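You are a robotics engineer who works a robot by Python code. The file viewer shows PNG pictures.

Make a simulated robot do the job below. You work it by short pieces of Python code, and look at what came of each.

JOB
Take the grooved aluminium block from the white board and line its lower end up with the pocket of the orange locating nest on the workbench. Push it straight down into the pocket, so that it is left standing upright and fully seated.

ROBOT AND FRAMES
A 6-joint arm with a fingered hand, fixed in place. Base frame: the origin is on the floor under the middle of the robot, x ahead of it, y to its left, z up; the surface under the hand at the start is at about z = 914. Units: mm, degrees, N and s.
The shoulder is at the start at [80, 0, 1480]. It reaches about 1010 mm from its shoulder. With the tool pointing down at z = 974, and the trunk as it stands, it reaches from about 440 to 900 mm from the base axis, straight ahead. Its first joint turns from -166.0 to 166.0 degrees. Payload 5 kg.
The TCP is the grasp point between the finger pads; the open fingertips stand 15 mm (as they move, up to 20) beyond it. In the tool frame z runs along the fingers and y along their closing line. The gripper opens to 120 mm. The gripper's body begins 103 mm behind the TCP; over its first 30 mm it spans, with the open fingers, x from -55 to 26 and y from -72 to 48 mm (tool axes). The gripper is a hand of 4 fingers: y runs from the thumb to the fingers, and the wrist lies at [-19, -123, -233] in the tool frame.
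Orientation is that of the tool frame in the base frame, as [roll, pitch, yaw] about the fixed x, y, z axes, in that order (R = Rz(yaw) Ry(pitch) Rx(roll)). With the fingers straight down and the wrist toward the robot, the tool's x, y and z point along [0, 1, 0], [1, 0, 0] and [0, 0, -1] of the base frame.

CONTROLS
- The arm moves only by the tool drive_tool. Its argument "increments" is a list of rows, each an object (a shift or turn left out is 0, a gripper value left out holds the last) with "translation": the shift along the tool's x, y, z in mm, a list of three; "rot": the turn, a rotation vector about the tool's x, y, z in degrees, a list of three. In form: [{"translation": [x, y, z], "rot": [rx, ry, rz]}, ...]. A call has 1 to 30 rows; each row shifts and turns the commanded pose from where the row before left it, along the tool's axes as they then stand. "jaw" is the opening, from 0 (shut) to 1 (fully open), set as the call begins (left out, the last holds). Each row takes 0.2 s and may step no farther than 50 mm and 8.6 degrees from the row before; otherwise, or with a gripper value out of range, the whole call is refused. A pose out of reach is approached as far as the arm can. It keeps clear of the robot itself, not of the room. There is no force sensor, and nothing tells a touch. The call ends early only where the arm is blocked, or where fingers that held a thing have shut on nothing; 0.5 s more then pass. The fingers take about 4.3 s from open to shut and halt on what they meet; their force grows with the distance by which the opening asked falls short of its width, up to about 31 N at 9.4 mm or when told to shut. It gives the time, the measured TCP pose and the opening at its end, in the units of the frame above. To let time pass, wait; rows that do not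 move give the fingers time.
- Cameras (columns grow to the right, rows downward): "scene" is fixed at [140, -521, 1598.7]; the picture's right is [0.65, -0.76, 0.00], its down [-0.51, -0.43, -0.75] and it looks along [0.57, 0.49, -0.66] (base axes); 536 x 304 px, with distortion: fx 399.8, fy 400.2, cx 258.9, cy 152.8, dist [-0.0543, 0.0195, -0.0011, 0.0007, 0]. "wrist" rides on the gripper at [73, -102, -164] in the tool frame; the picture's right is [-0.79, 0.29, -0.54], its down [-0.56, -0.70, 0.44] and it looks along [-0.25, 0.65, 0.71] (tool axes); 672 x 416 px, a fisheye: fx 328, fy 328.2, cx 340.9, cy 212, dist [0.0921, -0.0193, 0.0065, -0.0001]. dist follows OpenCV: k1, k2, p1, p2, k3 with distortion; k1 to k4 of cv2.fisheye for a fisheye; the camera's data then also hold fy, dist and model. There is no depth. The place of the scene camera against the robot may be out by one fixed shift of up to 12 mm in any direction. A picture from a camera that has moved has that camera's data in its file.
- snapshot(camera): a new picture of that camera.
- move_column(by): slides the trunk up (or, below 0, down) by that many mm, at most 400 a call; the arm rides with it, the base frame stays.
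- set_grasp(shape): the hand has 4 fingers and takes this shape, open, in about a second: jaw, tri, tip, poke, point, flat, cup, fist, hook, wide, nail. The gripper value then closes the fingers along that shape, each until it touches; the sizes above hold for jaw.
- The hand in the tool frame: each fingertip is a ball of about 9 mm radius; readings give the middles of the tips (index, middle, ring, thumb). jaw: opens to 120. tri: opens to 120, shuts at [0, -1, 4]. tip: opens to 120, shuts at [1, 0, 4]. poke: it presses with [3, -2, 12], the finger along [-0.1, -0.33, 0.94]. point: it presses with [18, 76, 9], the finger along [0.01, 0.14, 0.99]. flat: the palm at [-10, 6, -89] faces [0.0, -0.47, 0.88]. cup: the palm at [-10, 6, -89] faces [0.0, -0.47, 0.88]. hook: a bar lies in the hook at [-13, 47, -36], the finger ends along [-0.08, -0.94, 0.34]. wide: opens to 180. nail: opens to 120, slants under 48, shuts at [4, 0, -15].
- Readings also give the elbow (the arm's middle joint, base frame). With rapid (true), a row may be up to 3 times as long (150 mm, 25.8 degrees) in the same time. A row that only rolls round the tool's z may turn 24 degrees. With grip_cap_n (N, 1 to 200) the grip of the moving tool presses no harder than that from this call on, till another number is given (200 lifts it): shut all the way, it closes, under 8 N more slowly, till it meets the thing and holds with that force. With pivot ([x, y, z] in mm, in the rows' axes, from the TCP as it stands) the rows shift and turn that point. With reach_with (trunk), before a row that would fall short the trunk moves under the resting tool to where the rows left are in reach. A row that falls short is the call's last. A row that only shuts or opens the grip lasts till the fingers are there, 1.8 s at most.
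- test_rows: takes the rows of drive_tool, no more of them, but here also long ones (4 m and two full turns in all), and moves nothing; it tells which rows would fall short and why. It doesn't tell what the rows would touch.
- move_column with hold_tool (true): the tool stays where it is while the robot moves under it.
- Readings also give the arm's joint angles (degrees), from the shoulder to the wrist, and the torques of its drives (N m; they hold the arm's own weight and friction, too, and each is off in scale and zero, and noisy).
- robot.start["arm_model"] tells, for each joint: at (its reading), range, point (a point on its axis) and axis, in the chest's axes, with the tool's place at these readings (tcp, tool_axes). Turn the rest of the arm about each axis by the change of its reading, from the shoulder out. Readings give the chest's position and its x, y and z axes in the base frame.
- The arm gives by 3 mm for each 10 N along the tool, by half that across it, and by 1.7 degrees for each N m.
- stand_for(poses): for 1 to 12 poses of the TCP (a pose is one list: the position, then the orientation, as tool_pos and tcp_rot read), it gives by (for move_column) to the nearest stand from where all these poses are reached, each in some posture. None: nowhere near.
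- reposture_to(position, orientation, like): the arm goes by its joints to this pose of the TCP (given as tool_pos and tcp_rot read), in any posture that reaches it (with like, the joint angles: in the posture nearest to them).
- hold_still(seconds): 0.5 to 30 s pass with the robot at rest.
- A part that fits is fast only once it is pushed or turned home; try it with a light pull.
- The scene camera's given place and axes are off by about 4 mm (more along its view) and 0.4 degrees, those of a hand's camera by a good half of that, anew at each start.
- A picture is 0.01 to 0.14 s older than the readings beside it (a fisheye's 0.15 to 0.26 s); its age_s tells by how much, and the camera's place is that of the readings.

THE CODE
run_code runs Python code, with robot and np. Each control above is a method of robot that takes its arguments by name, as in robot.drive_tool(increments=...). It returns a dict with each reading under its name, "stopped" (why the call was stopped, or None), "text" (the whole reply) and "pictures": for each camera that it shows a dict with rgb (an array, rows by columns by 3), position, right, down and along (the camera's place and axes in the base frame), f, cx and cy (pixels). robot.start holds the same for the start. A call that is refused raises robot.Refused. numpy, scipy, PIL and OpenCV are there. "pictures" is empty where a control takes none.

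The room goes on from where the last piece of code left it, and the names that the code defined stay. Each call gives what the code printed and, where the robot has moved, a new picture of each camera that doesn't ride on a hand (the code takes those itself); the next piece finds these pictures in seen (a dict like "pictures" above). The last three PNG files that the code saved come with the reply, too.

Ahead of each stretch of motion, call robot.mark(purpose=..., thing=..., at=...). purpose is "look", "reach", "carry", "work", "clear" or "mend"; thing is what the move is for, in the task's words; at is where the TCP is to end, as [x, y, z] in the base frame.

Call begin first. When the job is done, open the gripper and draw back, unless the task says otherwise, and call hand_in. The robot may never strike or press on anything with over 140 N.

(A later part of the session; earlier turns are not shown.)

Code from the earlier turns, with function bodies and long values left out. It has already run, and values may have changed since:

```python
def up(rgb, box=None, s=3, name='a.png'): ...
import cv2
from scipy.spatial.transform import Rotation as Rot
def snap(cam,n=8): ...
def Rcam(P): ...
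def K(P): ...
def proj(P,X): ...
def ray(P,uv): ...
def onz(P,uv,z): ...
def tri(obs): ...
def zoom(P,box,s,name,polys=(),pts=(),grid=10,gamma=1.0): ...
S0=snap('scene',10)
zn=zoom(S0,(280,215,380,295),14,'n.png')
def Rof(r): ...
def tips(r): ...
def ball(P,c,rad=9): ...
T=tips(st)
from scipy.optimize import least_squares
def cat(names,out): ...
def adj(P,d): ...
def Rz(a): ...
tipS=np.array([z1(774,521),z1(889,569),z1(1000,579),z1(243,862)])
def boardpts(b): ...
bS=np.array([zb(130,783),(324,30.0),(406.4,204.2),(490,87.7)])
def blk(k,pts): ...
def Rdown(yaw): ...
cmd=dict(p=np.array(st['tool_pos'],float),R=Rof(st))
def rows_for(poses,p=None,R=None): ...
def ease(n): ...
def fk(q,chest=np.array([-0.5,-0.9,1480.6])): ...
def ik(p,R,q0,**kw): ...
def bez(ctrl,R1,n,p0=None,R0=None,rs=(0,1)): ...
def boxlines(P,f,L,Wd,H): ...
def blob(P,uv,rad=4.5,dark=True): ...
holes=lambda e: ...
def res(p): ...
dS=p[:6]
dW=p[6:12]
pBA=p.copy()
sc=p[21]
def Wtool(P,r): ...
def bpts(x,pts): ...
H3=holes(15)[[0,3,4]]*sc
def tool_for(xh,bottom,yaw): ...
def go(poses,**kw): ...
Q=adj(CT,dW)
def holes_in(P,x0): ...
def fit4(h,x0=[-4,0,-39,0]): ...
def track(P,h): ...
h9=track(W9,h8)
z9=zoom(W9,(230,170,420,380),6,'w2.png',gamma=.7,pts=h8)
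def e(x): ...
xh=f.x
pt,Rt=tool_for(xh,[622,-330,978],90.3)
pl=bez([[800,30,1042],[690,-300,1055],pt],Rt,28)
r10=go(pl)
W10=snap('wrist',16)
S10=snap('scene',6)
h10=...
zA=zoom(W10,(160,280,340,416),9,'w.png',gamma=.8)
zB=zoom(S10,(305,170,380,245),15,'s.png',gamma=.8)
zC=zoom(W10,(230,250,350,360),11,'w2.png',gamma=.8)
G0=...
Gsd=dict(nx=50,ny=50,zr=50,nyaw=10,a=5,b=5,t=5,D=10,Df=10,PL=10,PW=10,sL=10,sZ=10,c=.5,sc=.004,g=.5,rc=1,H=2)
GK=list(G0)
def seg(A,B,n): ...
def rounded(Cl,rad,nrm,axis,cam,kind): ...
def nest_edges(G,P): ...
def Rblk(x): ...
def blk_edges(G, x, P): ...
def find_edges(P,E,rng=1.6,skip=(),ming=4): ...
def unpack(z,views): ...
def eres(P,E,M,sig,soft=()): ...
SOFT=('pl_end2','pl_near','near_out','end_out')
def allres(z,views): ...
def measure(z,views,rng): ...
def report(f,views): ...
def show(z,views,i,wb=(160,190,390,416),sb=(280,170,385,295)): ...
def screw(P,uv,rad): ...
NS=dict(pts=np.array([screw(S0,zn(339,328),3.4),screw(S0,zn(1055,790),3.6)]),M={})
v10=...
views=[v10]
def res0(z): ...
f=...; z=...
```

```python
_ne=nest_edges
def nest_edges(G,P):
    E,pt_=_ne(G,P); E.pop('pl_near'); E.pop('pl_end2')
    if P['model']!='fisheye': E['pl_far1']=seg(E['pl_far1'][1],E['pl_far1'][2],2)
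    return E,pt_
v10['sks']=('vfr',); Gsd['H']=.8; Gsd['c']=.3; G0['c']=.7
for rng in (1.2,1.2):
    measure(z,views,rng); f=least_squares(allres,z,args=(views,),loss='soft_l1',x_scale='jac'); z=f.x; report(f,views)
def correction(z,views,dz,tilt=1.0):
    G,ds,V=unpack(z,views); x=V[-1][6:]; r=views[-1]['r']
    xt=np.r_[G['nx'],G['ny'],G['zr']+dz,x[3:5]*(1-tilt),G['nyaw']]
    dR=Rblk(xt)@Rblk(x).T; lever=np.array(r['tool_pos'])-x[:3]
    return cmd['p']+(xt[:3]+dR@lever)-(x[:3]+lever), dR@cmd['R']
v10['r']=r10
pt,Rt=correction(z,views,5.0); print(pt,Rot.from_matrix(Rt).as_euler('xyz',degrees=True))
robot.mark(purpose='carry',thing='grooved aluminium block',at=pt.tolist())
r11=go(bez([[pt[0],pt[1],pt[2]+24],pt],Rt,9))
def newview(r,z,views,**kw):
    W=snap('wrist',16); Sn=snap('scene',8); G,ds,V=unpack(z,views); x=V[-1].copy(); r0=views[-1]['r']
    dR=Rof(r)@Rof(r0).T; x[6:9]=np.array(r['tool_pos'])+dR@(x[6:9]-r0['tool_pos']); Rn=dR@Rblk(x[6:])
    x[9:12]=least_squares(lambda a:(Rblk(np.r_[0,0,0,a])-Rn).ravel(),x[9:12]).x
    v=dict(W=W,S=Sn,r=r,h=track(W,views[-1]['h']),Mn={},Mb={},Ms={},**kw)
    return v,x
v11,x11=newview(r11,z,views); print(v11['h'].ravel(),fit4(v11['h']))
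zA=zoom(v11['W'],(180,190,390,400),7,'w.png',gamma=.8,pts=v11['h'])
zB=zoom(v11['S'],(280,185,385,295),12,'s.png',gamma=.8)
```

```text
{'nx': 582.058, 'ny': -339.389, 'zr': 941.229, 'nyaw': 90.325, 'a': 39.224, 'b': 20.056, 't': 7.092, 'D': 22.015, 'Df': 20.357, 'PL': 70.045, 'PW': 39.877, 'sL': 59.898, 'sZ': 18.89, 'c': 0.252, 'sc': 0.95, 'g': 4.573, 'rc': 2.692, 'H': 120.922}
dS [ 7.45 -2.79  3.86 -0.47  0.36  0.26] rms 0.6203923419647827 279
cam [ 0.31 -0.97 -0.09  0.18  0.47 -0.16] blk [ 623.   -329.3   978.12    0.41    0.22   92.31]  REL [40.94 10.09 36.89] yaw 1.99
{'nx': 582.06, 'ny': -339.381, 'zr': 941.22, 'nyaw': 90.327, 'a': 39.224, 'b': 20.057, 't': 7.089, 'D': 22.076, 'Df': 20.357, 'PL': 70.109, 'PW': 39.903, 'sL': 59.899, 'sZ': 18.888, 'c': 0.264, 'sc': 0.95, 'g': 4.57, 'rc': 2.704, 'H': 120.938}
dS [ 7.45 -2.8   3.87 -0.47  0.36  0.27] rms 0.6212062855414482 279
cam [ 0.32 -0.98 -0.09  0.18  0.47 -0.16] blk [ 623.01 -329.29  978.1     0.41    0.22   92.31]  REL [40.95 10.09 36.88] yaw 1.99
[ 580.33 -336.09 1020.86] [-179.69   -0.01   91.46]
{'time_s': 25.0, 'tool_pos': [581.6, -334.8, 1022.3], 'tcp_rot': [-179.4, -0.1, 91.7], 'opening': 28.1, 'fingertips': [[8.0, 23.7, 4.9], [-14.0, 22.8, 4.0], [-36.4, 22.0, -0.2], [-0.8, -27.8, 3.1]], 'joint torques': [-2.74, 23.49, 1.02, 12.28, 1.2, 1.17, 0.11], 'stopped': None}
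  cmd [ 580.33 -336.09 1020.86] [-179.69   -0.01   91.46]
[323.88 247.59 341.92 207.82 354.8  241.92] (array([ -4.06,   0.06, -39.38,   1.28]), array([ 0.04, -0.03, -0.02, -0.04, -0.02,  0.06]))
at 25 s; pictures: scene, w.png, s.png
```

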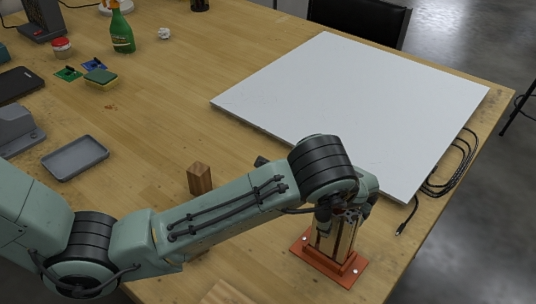

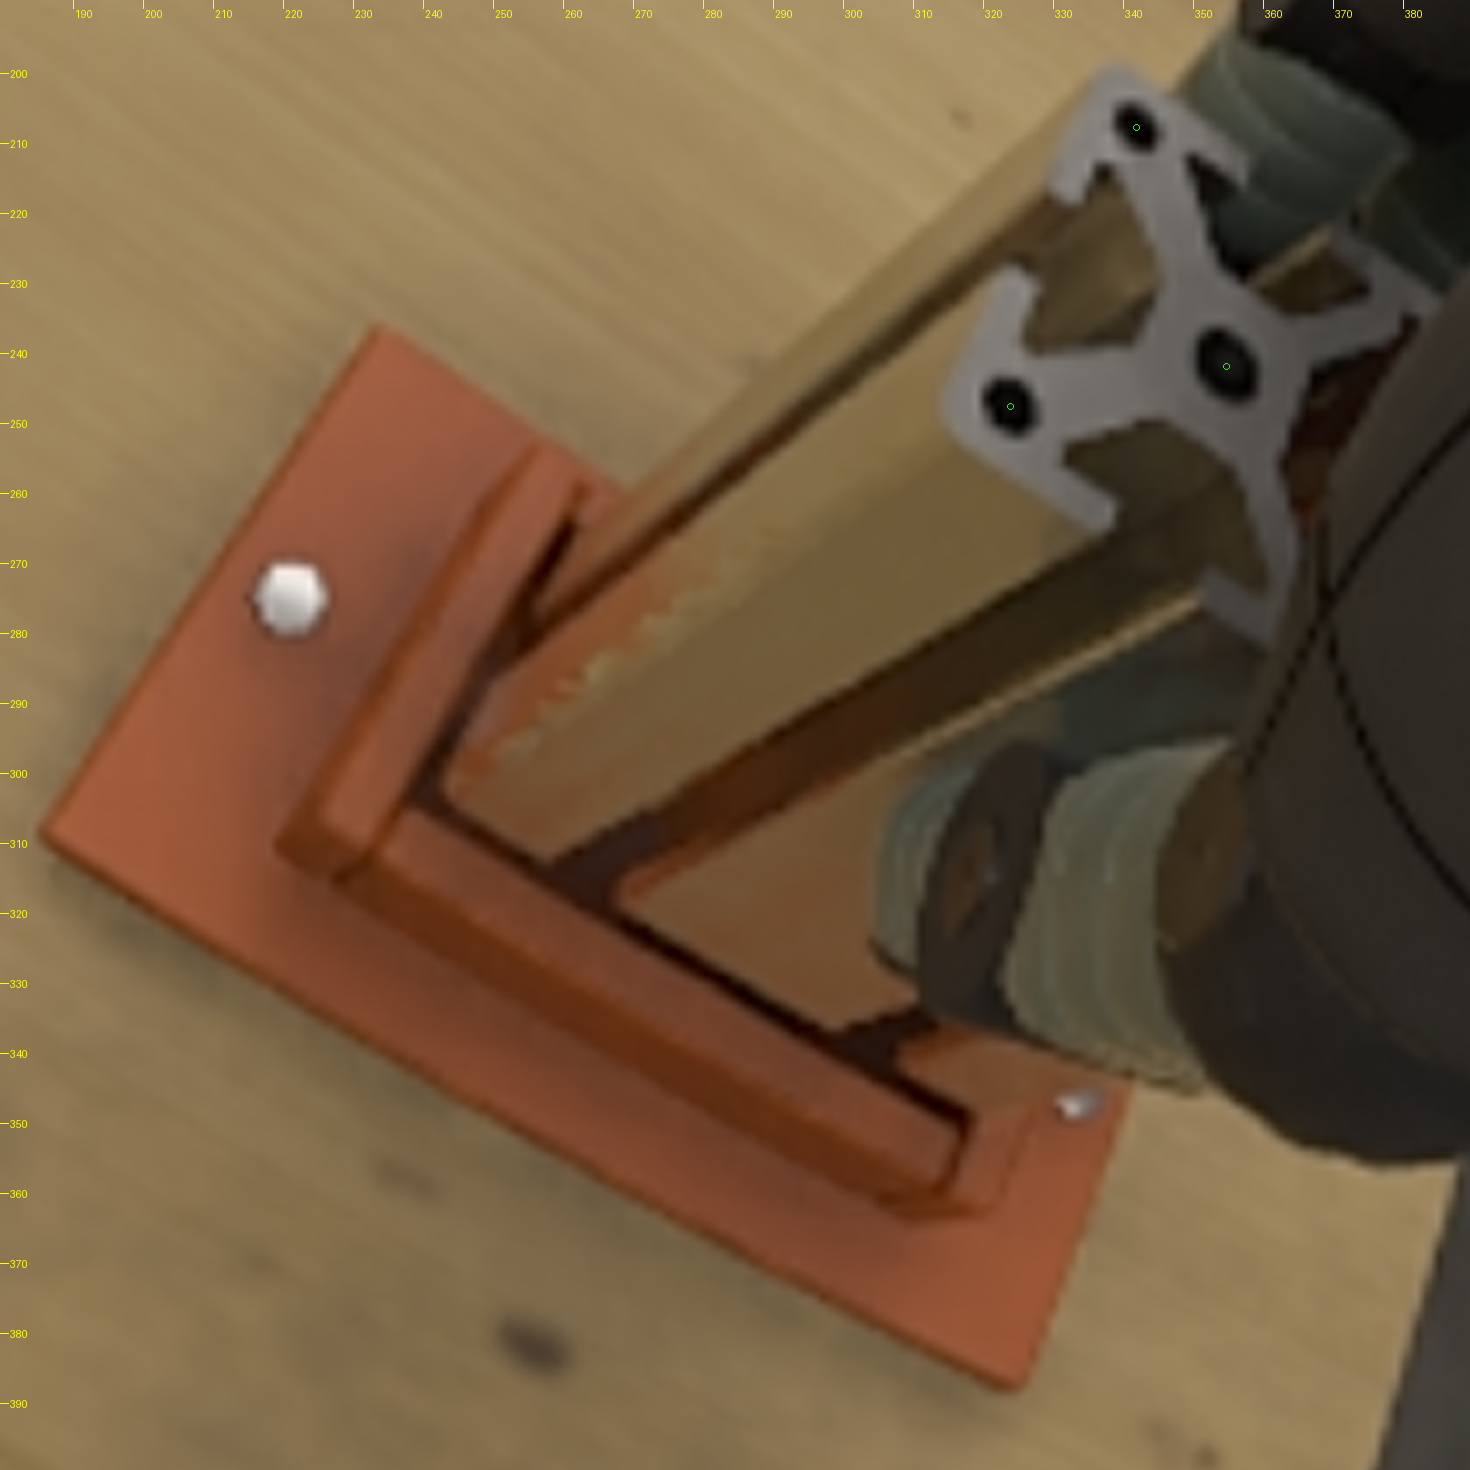

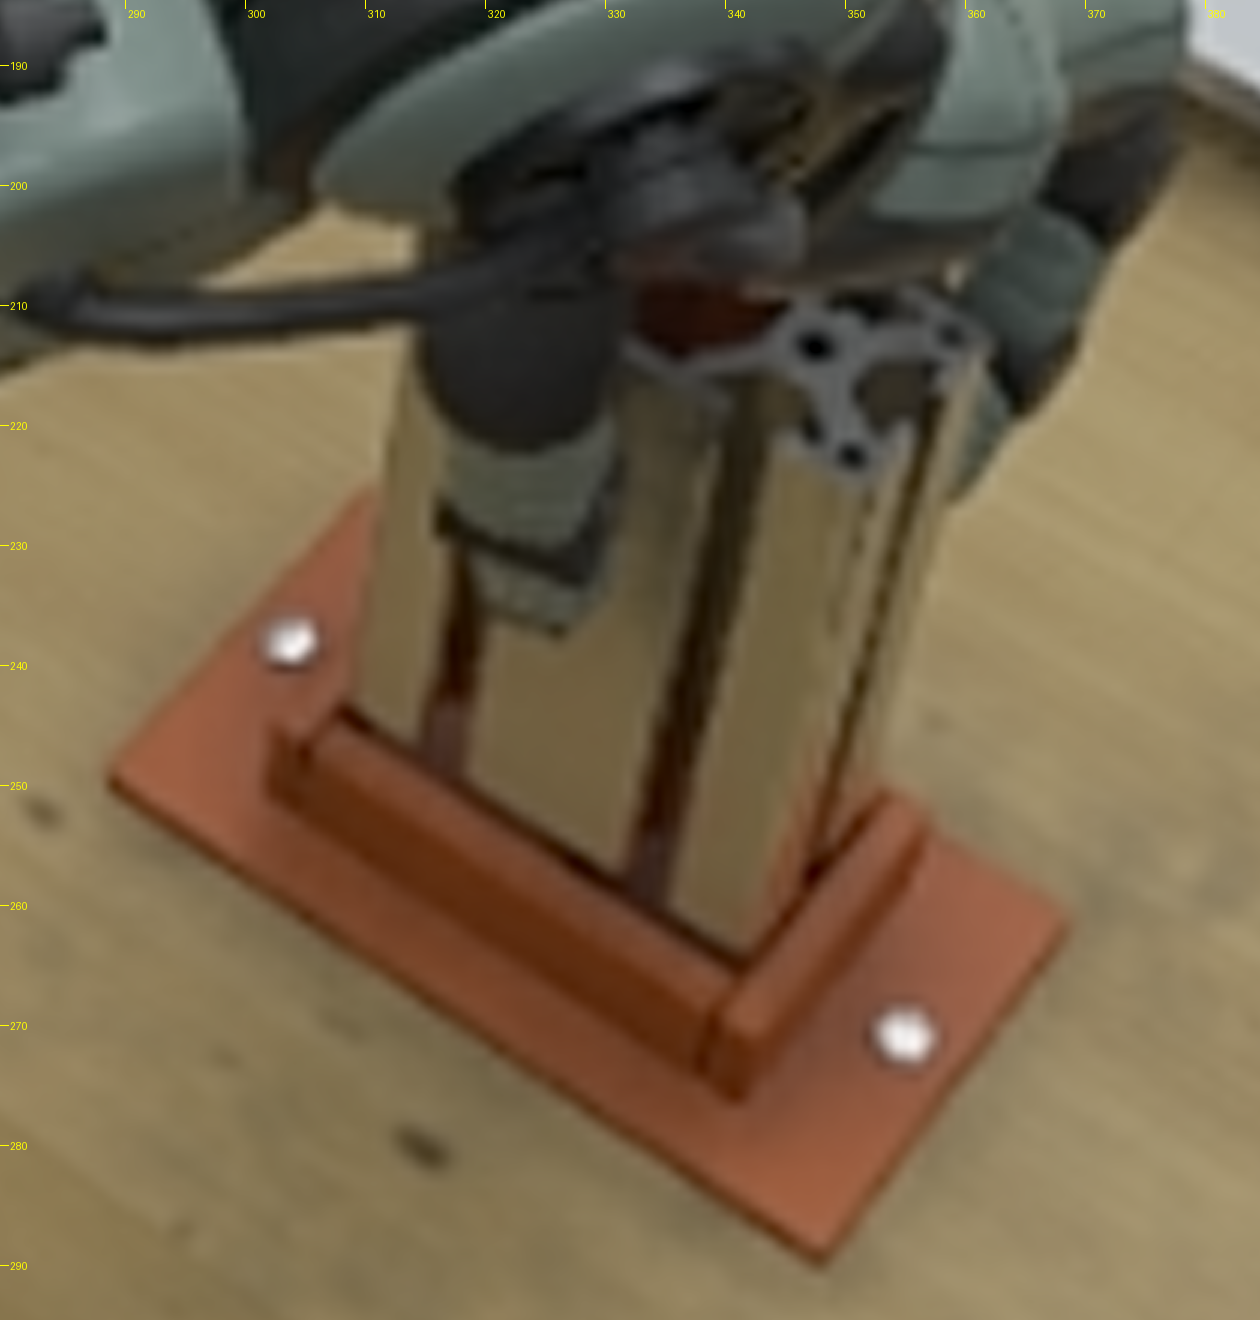

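```python
v11['hs']=np.array([blob(v11['S'],zB(*a),r_) for a,r_ in [((851,456),1.8),((950,334),1.8),((816,345),2.4)]])
v11['scr']=np.array([screw(v11['W'],zA(291,598),7.8)])
v11['skn']=('far_top','far_floor','end_top','end_floor','pl_far2','pl_end'); v11['sks']=('vfr',)
def nest_edges(G,P):
    E,pt_=_ne(G,P); E.pop('pl_near'); E.pop('pl_end2')
    if P['model']!='fisheye': E['pl_far1']=seg(E['pl_far1'][1],E['pl_far1'][2],2)
    else: E['pl_end3']=np.array([G['nx'],G['ny'],G['zr']])+seg([-G['PL'],-34,G['D']],[-G['PL'],-2,G['D']],6)@Rdown(G['nyaw']).T
    return E,pt_
views=[v10,v11]; z=np.r_[z[:len(GK)+18],x11]
f=least_squares(allres,z,args=(views,),loss='soft_l1',x_scale='jac'); z=f.x; report(f,views)
for rng in (1.2,1.0,0.9):
    measure(z,views,rng); f=least_squares(allres,z,args=(views,),loss='soft_l1',x_scale='jac'); z=f.x; report(f,views)
show(z,views,1,wb=(180,190,390,400))
```

```text
{'nx': 582.357, 'ny': -339.359, 'zr': 940.223, 'nyaw': 90.324, 'a': 39.278, 'b': 20.09, 't': 7.112, 'D': 22.197, 'Df': 20.403, 'PL': 70.227, 'PW': 40.009, 'sL': 60.06, 'sZ': 18.931, 'c': 0.279, 'sc': 0.95, 'g': 4.557, 'rc': 2.592, 'H': 121.232}
dS [ 7.55 -2.36  3.35 -0.46  0.35  0.27] rms 0.6054640297595966 299
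cam [ 0.34 -0.71  0.33  0.22  0.42 -0.12] blk [ 623.3  -329.25  977.25    0.47    0.18   92.32]  REL [40.94 10.11 37.02] yaw 2.0
cam [ 0.04 -0.83 -0.69  0.01  0.05 -0.06] blk [ 581.14 -340.42  946.2    -0.42    0.66   90.52]  REL [-1.22 -1.06  5.98] yaw 0.19
{'nx': 582.623, 'ny': -339.238, 'zr': 939.899, 'nyaw': 90.338, 'a': 39.353, 'b': 20.17, 't': 7.0, 'D': 22.313, 'Df': 20.493, 'PL': 70.248, 'PW': 40.084, 'sL': 60.095, 'sZ': 18.687, 'c': 0.05, 'sc': 0.951, 'g': 4.576, 'rc': 2.647, 'H': 121.178}
dS [ 7.72 -2.69  3.55 -0.48  0.34  0.27] rms 0.6387298578208844 416
cam [ 0.35 -0.78  0.39  0.26  0.4  -0.11] blk [ 623.56 -329.12  977.1     0.5     0.16   92.35]  REL [40.94 10.12 37.2 ] yaw 2.02
cam [ 0.11 -1.03 -1.18  0.04  0.09 -0.02] blk [ 581.84 -339.89  946.32   -0.18    0.4    90.49]  REL [-0.79 -0.65  6.42] yaw 0.15
{'nx': 582.69, 'ny': -339.218, 'zr': 939.802, 'nyaw': 90.339, 'a': 39.362, 'b': 20.177, 't': 7.001, 'D': 22.323, 'Df': 20.509, 'PL': 70.257, 'PW': 40.099, 'sL': 60.112, 'sZ': 18.694, 'c': 0.045, 'sc': 0.951, 'g': 4.568, 'rc': 2.688, 'H': 121.301}
dS [ 7.71 -2.77  3.51 -0.49  0.34  0.27] rms 0.6474063311081442 418
cam [ 0.41 -0.76  0.41  0.27  0.38 -0.1 ] blk [ 623.63 -329.09  977.01    0.51    0.14   92.35]  REL [40.94 10.12 37.21] yaw 2.01
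cam [ 0.07 -1.05 -1.16  0.05  0.09 -0.02] blk [ 581.93 -339.85  946.14   -0.17    0.39   90.51]  REL [-0.76 -0.63  6.34] yaw 0.17
{'nx': 582.746, 'ny': -339.202, 'zr': 939.707, 'nyaw': 90.34, 'a': 39.374, 'b': 20.182, 't': 6.989, 'D': 22.34, 'Df': 20.514, 'PL': 70.281, 'PW': 40.116, 'sL': 60.131, 'sZ': 18.702, 'c': 0.058, 'sc': 0.951, 'g': 4.559, 'rc': 2.708, 'H': 121.398}
dS [ 7.69 -2.82  3.47 -0.49  0.35  0.26] rms 0.6072973051974141 415
cam [ 0.44 -0.76  0.43  0.28  0.37 -0.1 ] blk [ 623.69 -329.07  976.92    0.52    0.12   92.34]  REL [40.94 10.13 37.21] yaw 2.0
cam [ 0.06 -1.04 -1.17  0.06  0.09 -0.02] blk [ 582.   -339.81  946.     -0.16    0.38   90.53]  REL [-0.75 -0.61  6.3 ] yaw 0.19
at 25 s; pictures: w.png, s.png
```

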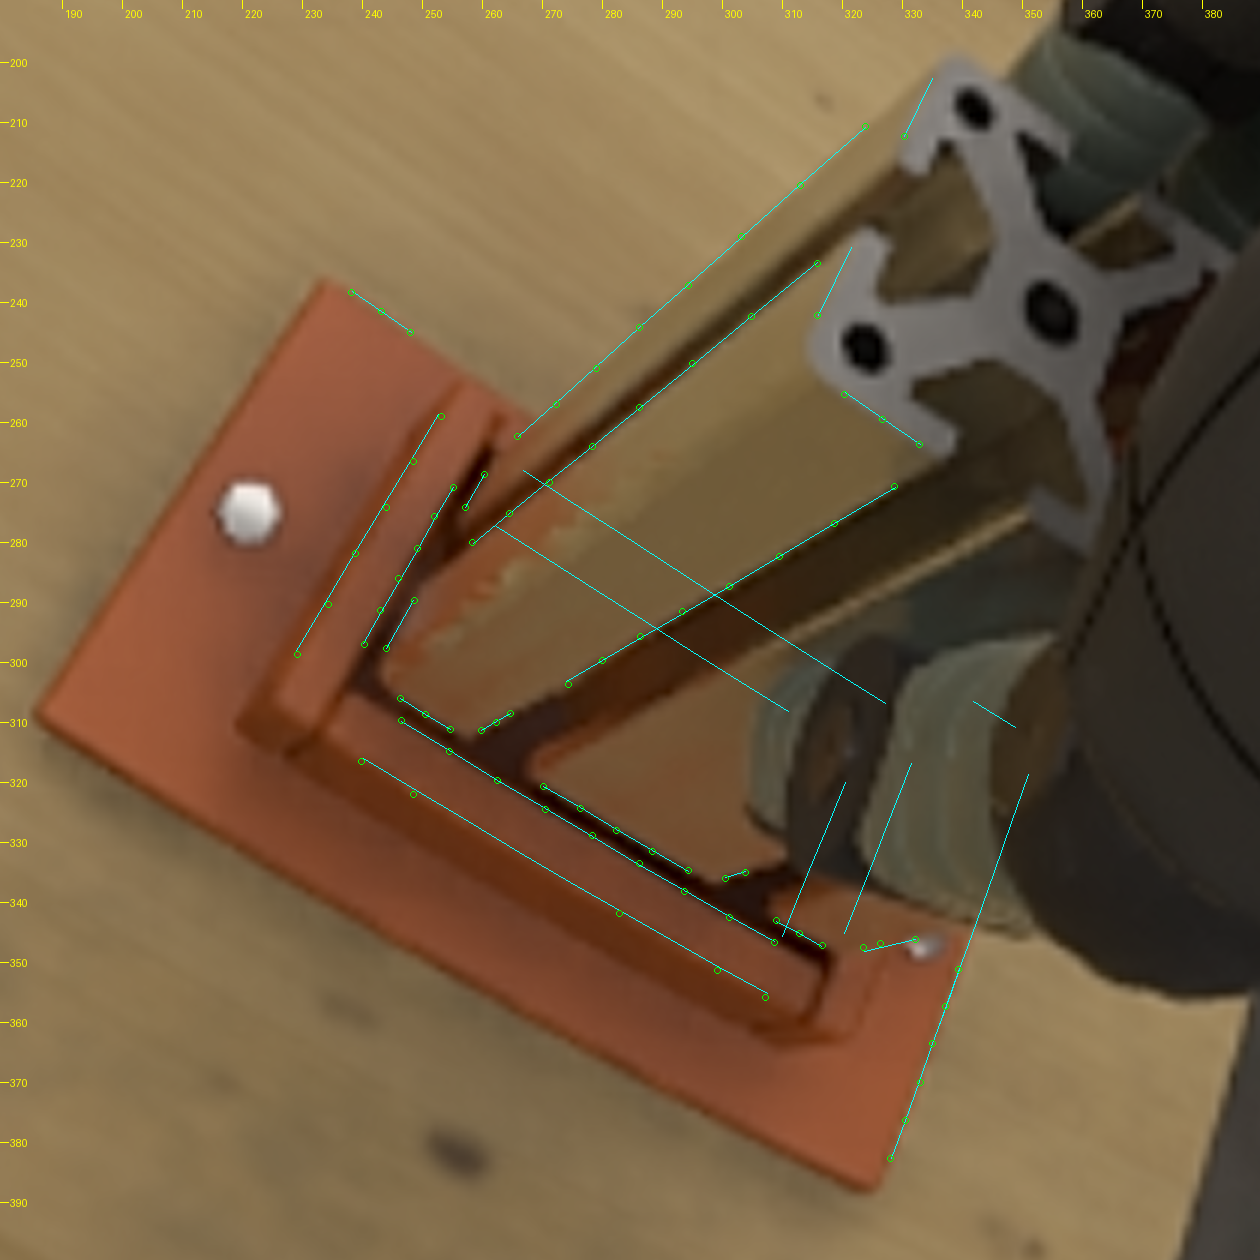

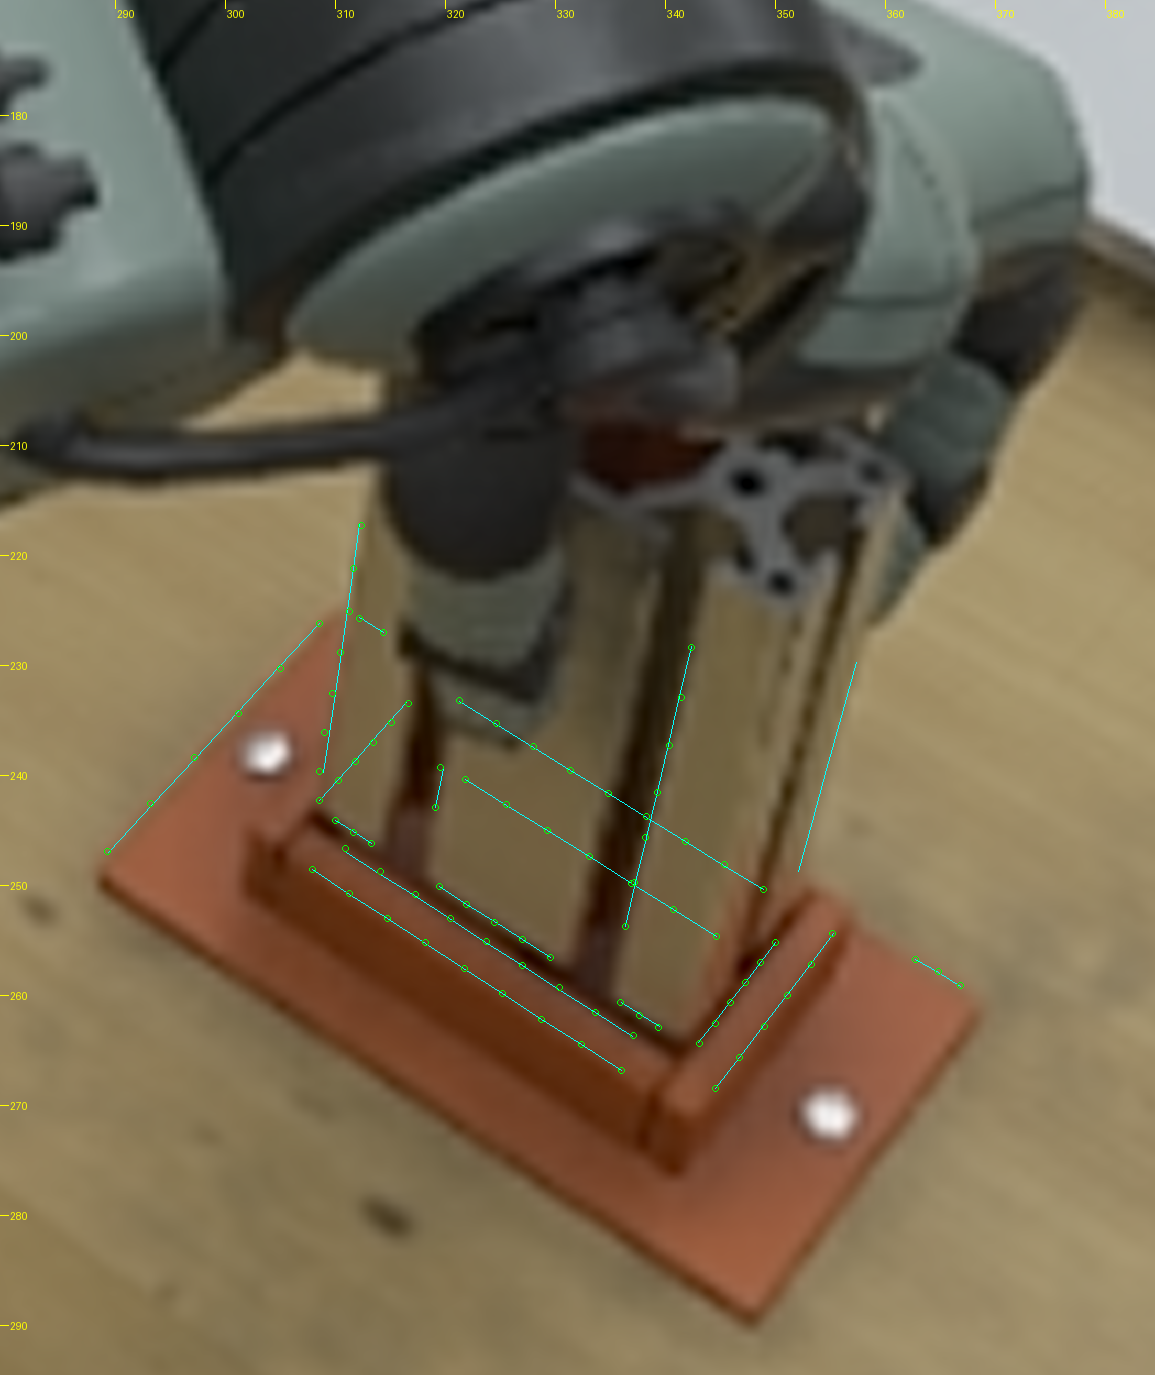

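```python
pt,Rt=correction(z,views,-4.0,tilt=0.5); print(pt-cmd['p'],Rot.from_matrix(Rt).as_euler('xyz',degrees=True))
robot.mark(purpose='work',thing='grooved aluminium block into the pocket of the orange locating nest',at=[pt[0],pt[1],995])
p0_=cmd['p'].copy()
r12=go([(np.r_[pt[:2],p0_[2]+(pt[2]-p0_[2])*s_],Rt) for s_ in (.12,.3,.52,.76,1)])
v12,x12=newview(r12,z,views); print(v12['h'].ravel(),fit4(v12['h']))
zA=zoom(v12['W'],(180,190,390,400),7,'w.png',gamma=.8,pts=v11['h'])
zB=zoom(v12['S'],(280,185,385,295),12,'s.png',gamma=.8,pts=v11['hs'])
```

```text
[  0.51   0.51 -10.29] [-179.88   -0.09   91.27]
{'time_s': 26.3, 'tool_pos': [581.8, -335.0, 1015.5], 'tcp_rot': [-179.5, 0.0, 91.2], 'opening': 28.1, 'fingertips': [[8.0, 23.7, 4.9], [-14.0, 22.8, 4.0], [-36.1, 22.7, 0.5], [-0.5, -27.3, 2.8]], 'joint torques': [-2.59, 18.88, 1.23, 8.73, 0.6, 0.27, 0.21], 'stopped': None}
  cmd [ 580.85 -335.58 1010.57] [-179.88   -0.09   91.27]
[325.03 246.6  342.71 207.12 355.79 241.23] (array([ -4.39,   0.85, -39.41,   1.25]), array([-0.  ,  0.08,  0.11, -0.02, -0.1 , -0.07]))
at 26 s; pictures: scene, w.png, s.png
```

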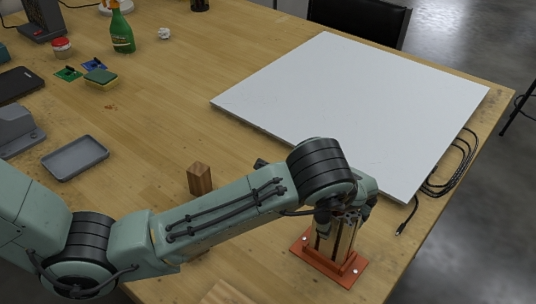

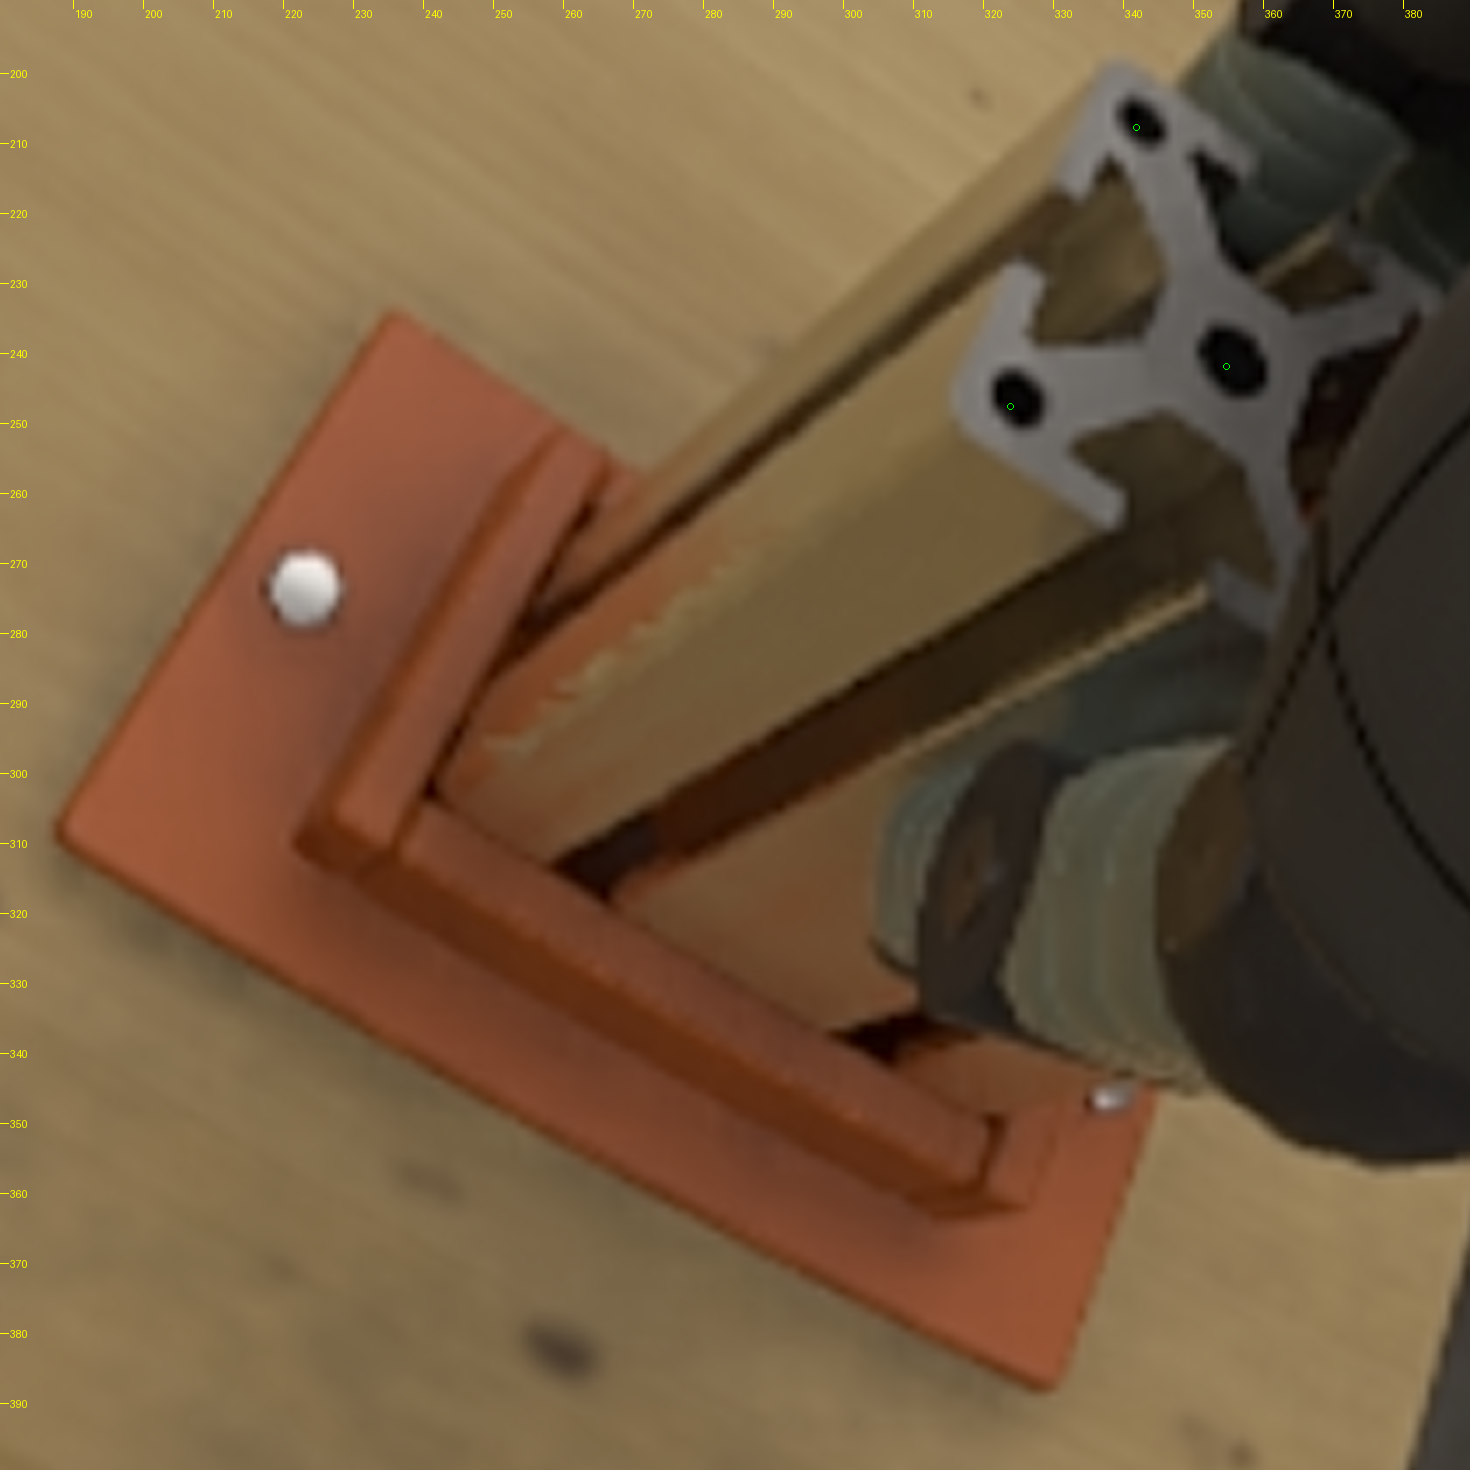

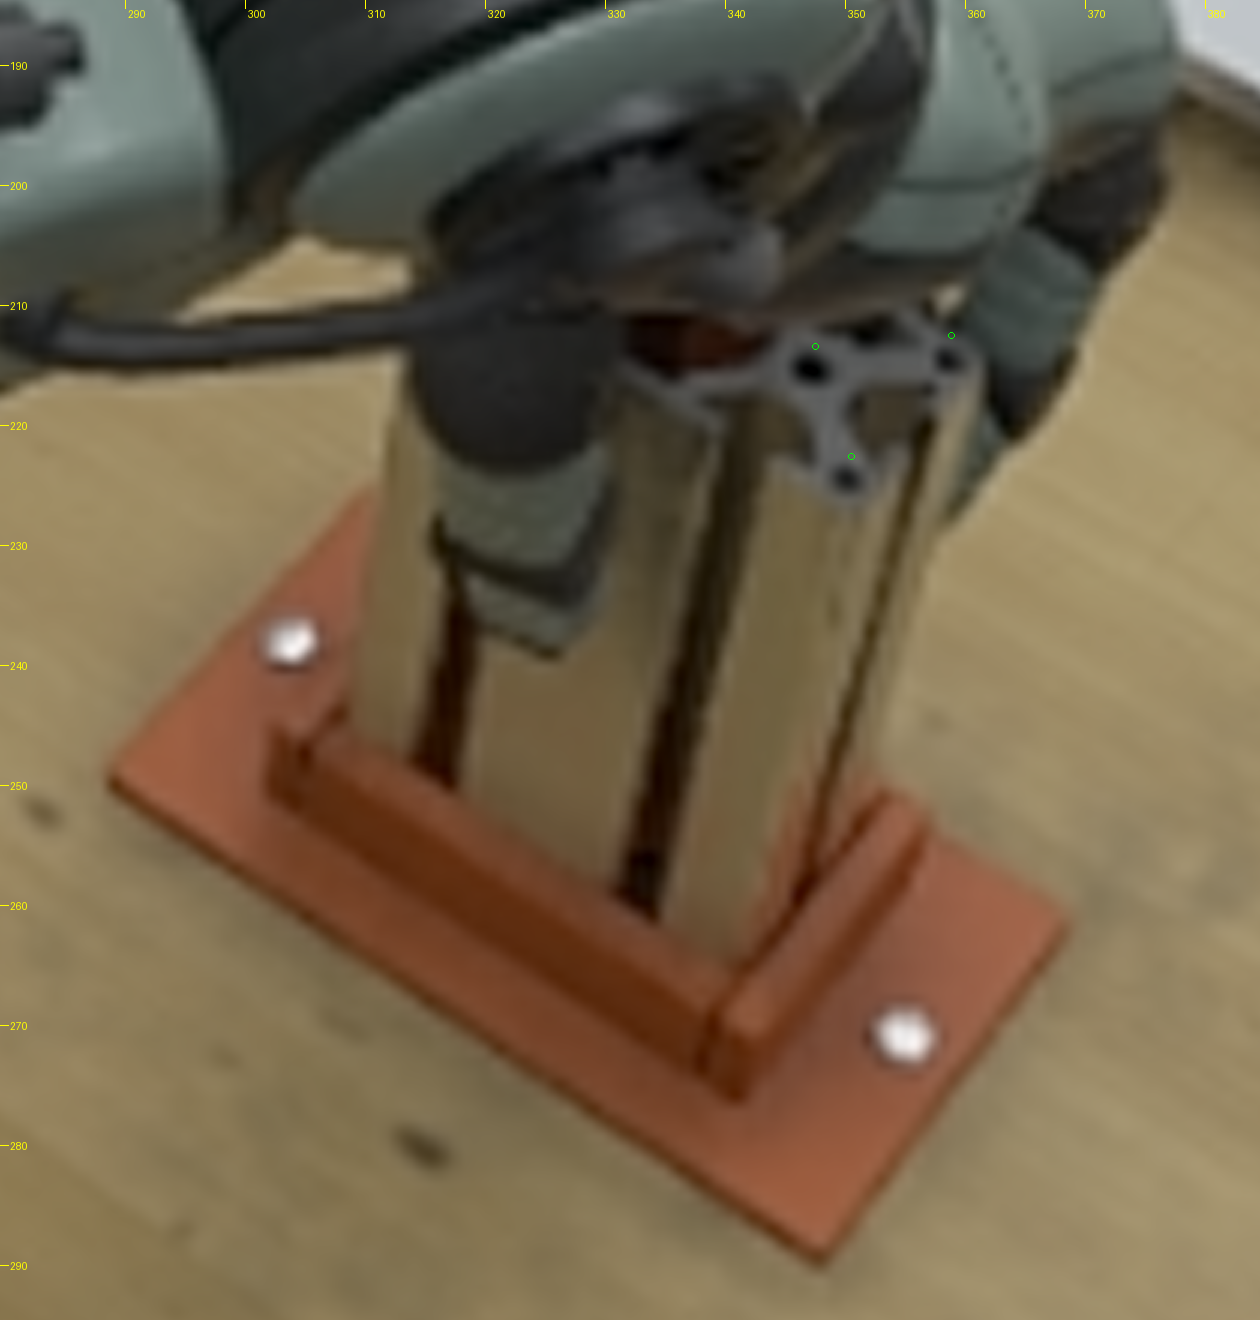

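```python
v12['hs']=np.array([blob(v12['S'],zB(*a),r_) for a,r_ in [((847,478),1.8),((948,358),1.8),((812,368),2.4)]])
v12['scr']=np.array([screw(v12['W'],zA(306,589),7.8)])
v12['skn']=v11['skn']+('near_in',); v12['sks']=('vfr','b1','b2','b3'); v12['skb']=('b1','b2','b3','vnr','l2')
views=[v10,v11,v12]; z=np.r_[z[:len(GK)+30],x12]
f=least_squares(allres,z,args=(views,),loss='soft_l1',x_scale='jac'); z=f.x
for rng in (1.2,1.0,0.9):
    measure(z,views,rng); f=least_squares(allres,z,args=(views,),loss='soft_l1',x_scale='jac'); z=f.x
report(f,views)
show(z,views,2,wb=(180,190,390,400))
zoom(v12['W'],(225,255,335,365),13,'w2.png',gamma=.7);
```

```text
{'nx': 582.318, 'ny': -339.195, 'zr': 939.665, 'nyaw': 90.284, 'a': 39.426, 'b': 20.232, 't': 6.888, 'D': 22.022, 'Df': 20.537, 'PL': 70.188, 'PW': 40.036, 'sL': 60.142, 'sZ': 18.394, 'c': -0.106, 'sc': 0.952, 'g': 4.584, 'rc': 2.741, 'H': 121.199}
dS [ 7.18 -2.28  3.3  -0.46  0.37  0.27] rms 0.623936389192915 517
cam [ 0.13 -0.55  0.13  0.25  0.43 -0.06] blk [ 623.22 -329.1   977.04    0.51    0.14   92.31]  REL [40.9  10.1  37.37] yaw 2.02
cam [-0.13 -0.78 -1.56  0.05  0.12  0.03] blk [ 581.5  -339.8   946.19   -0.14    0.39   90.49]  REL [-0.82 -0.6   6.53] yaw 0.2
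cam [ 1.38 -0.83  0.56  0.01 -0.06 -0.1 ] blk [ 581.25 -339.09  939.85    0.09    1.11   90.02]  REL [-1.07  0.11  0.19] yaw -0.26
at 26 s; pictures: w.png, s.png, w2.png
```

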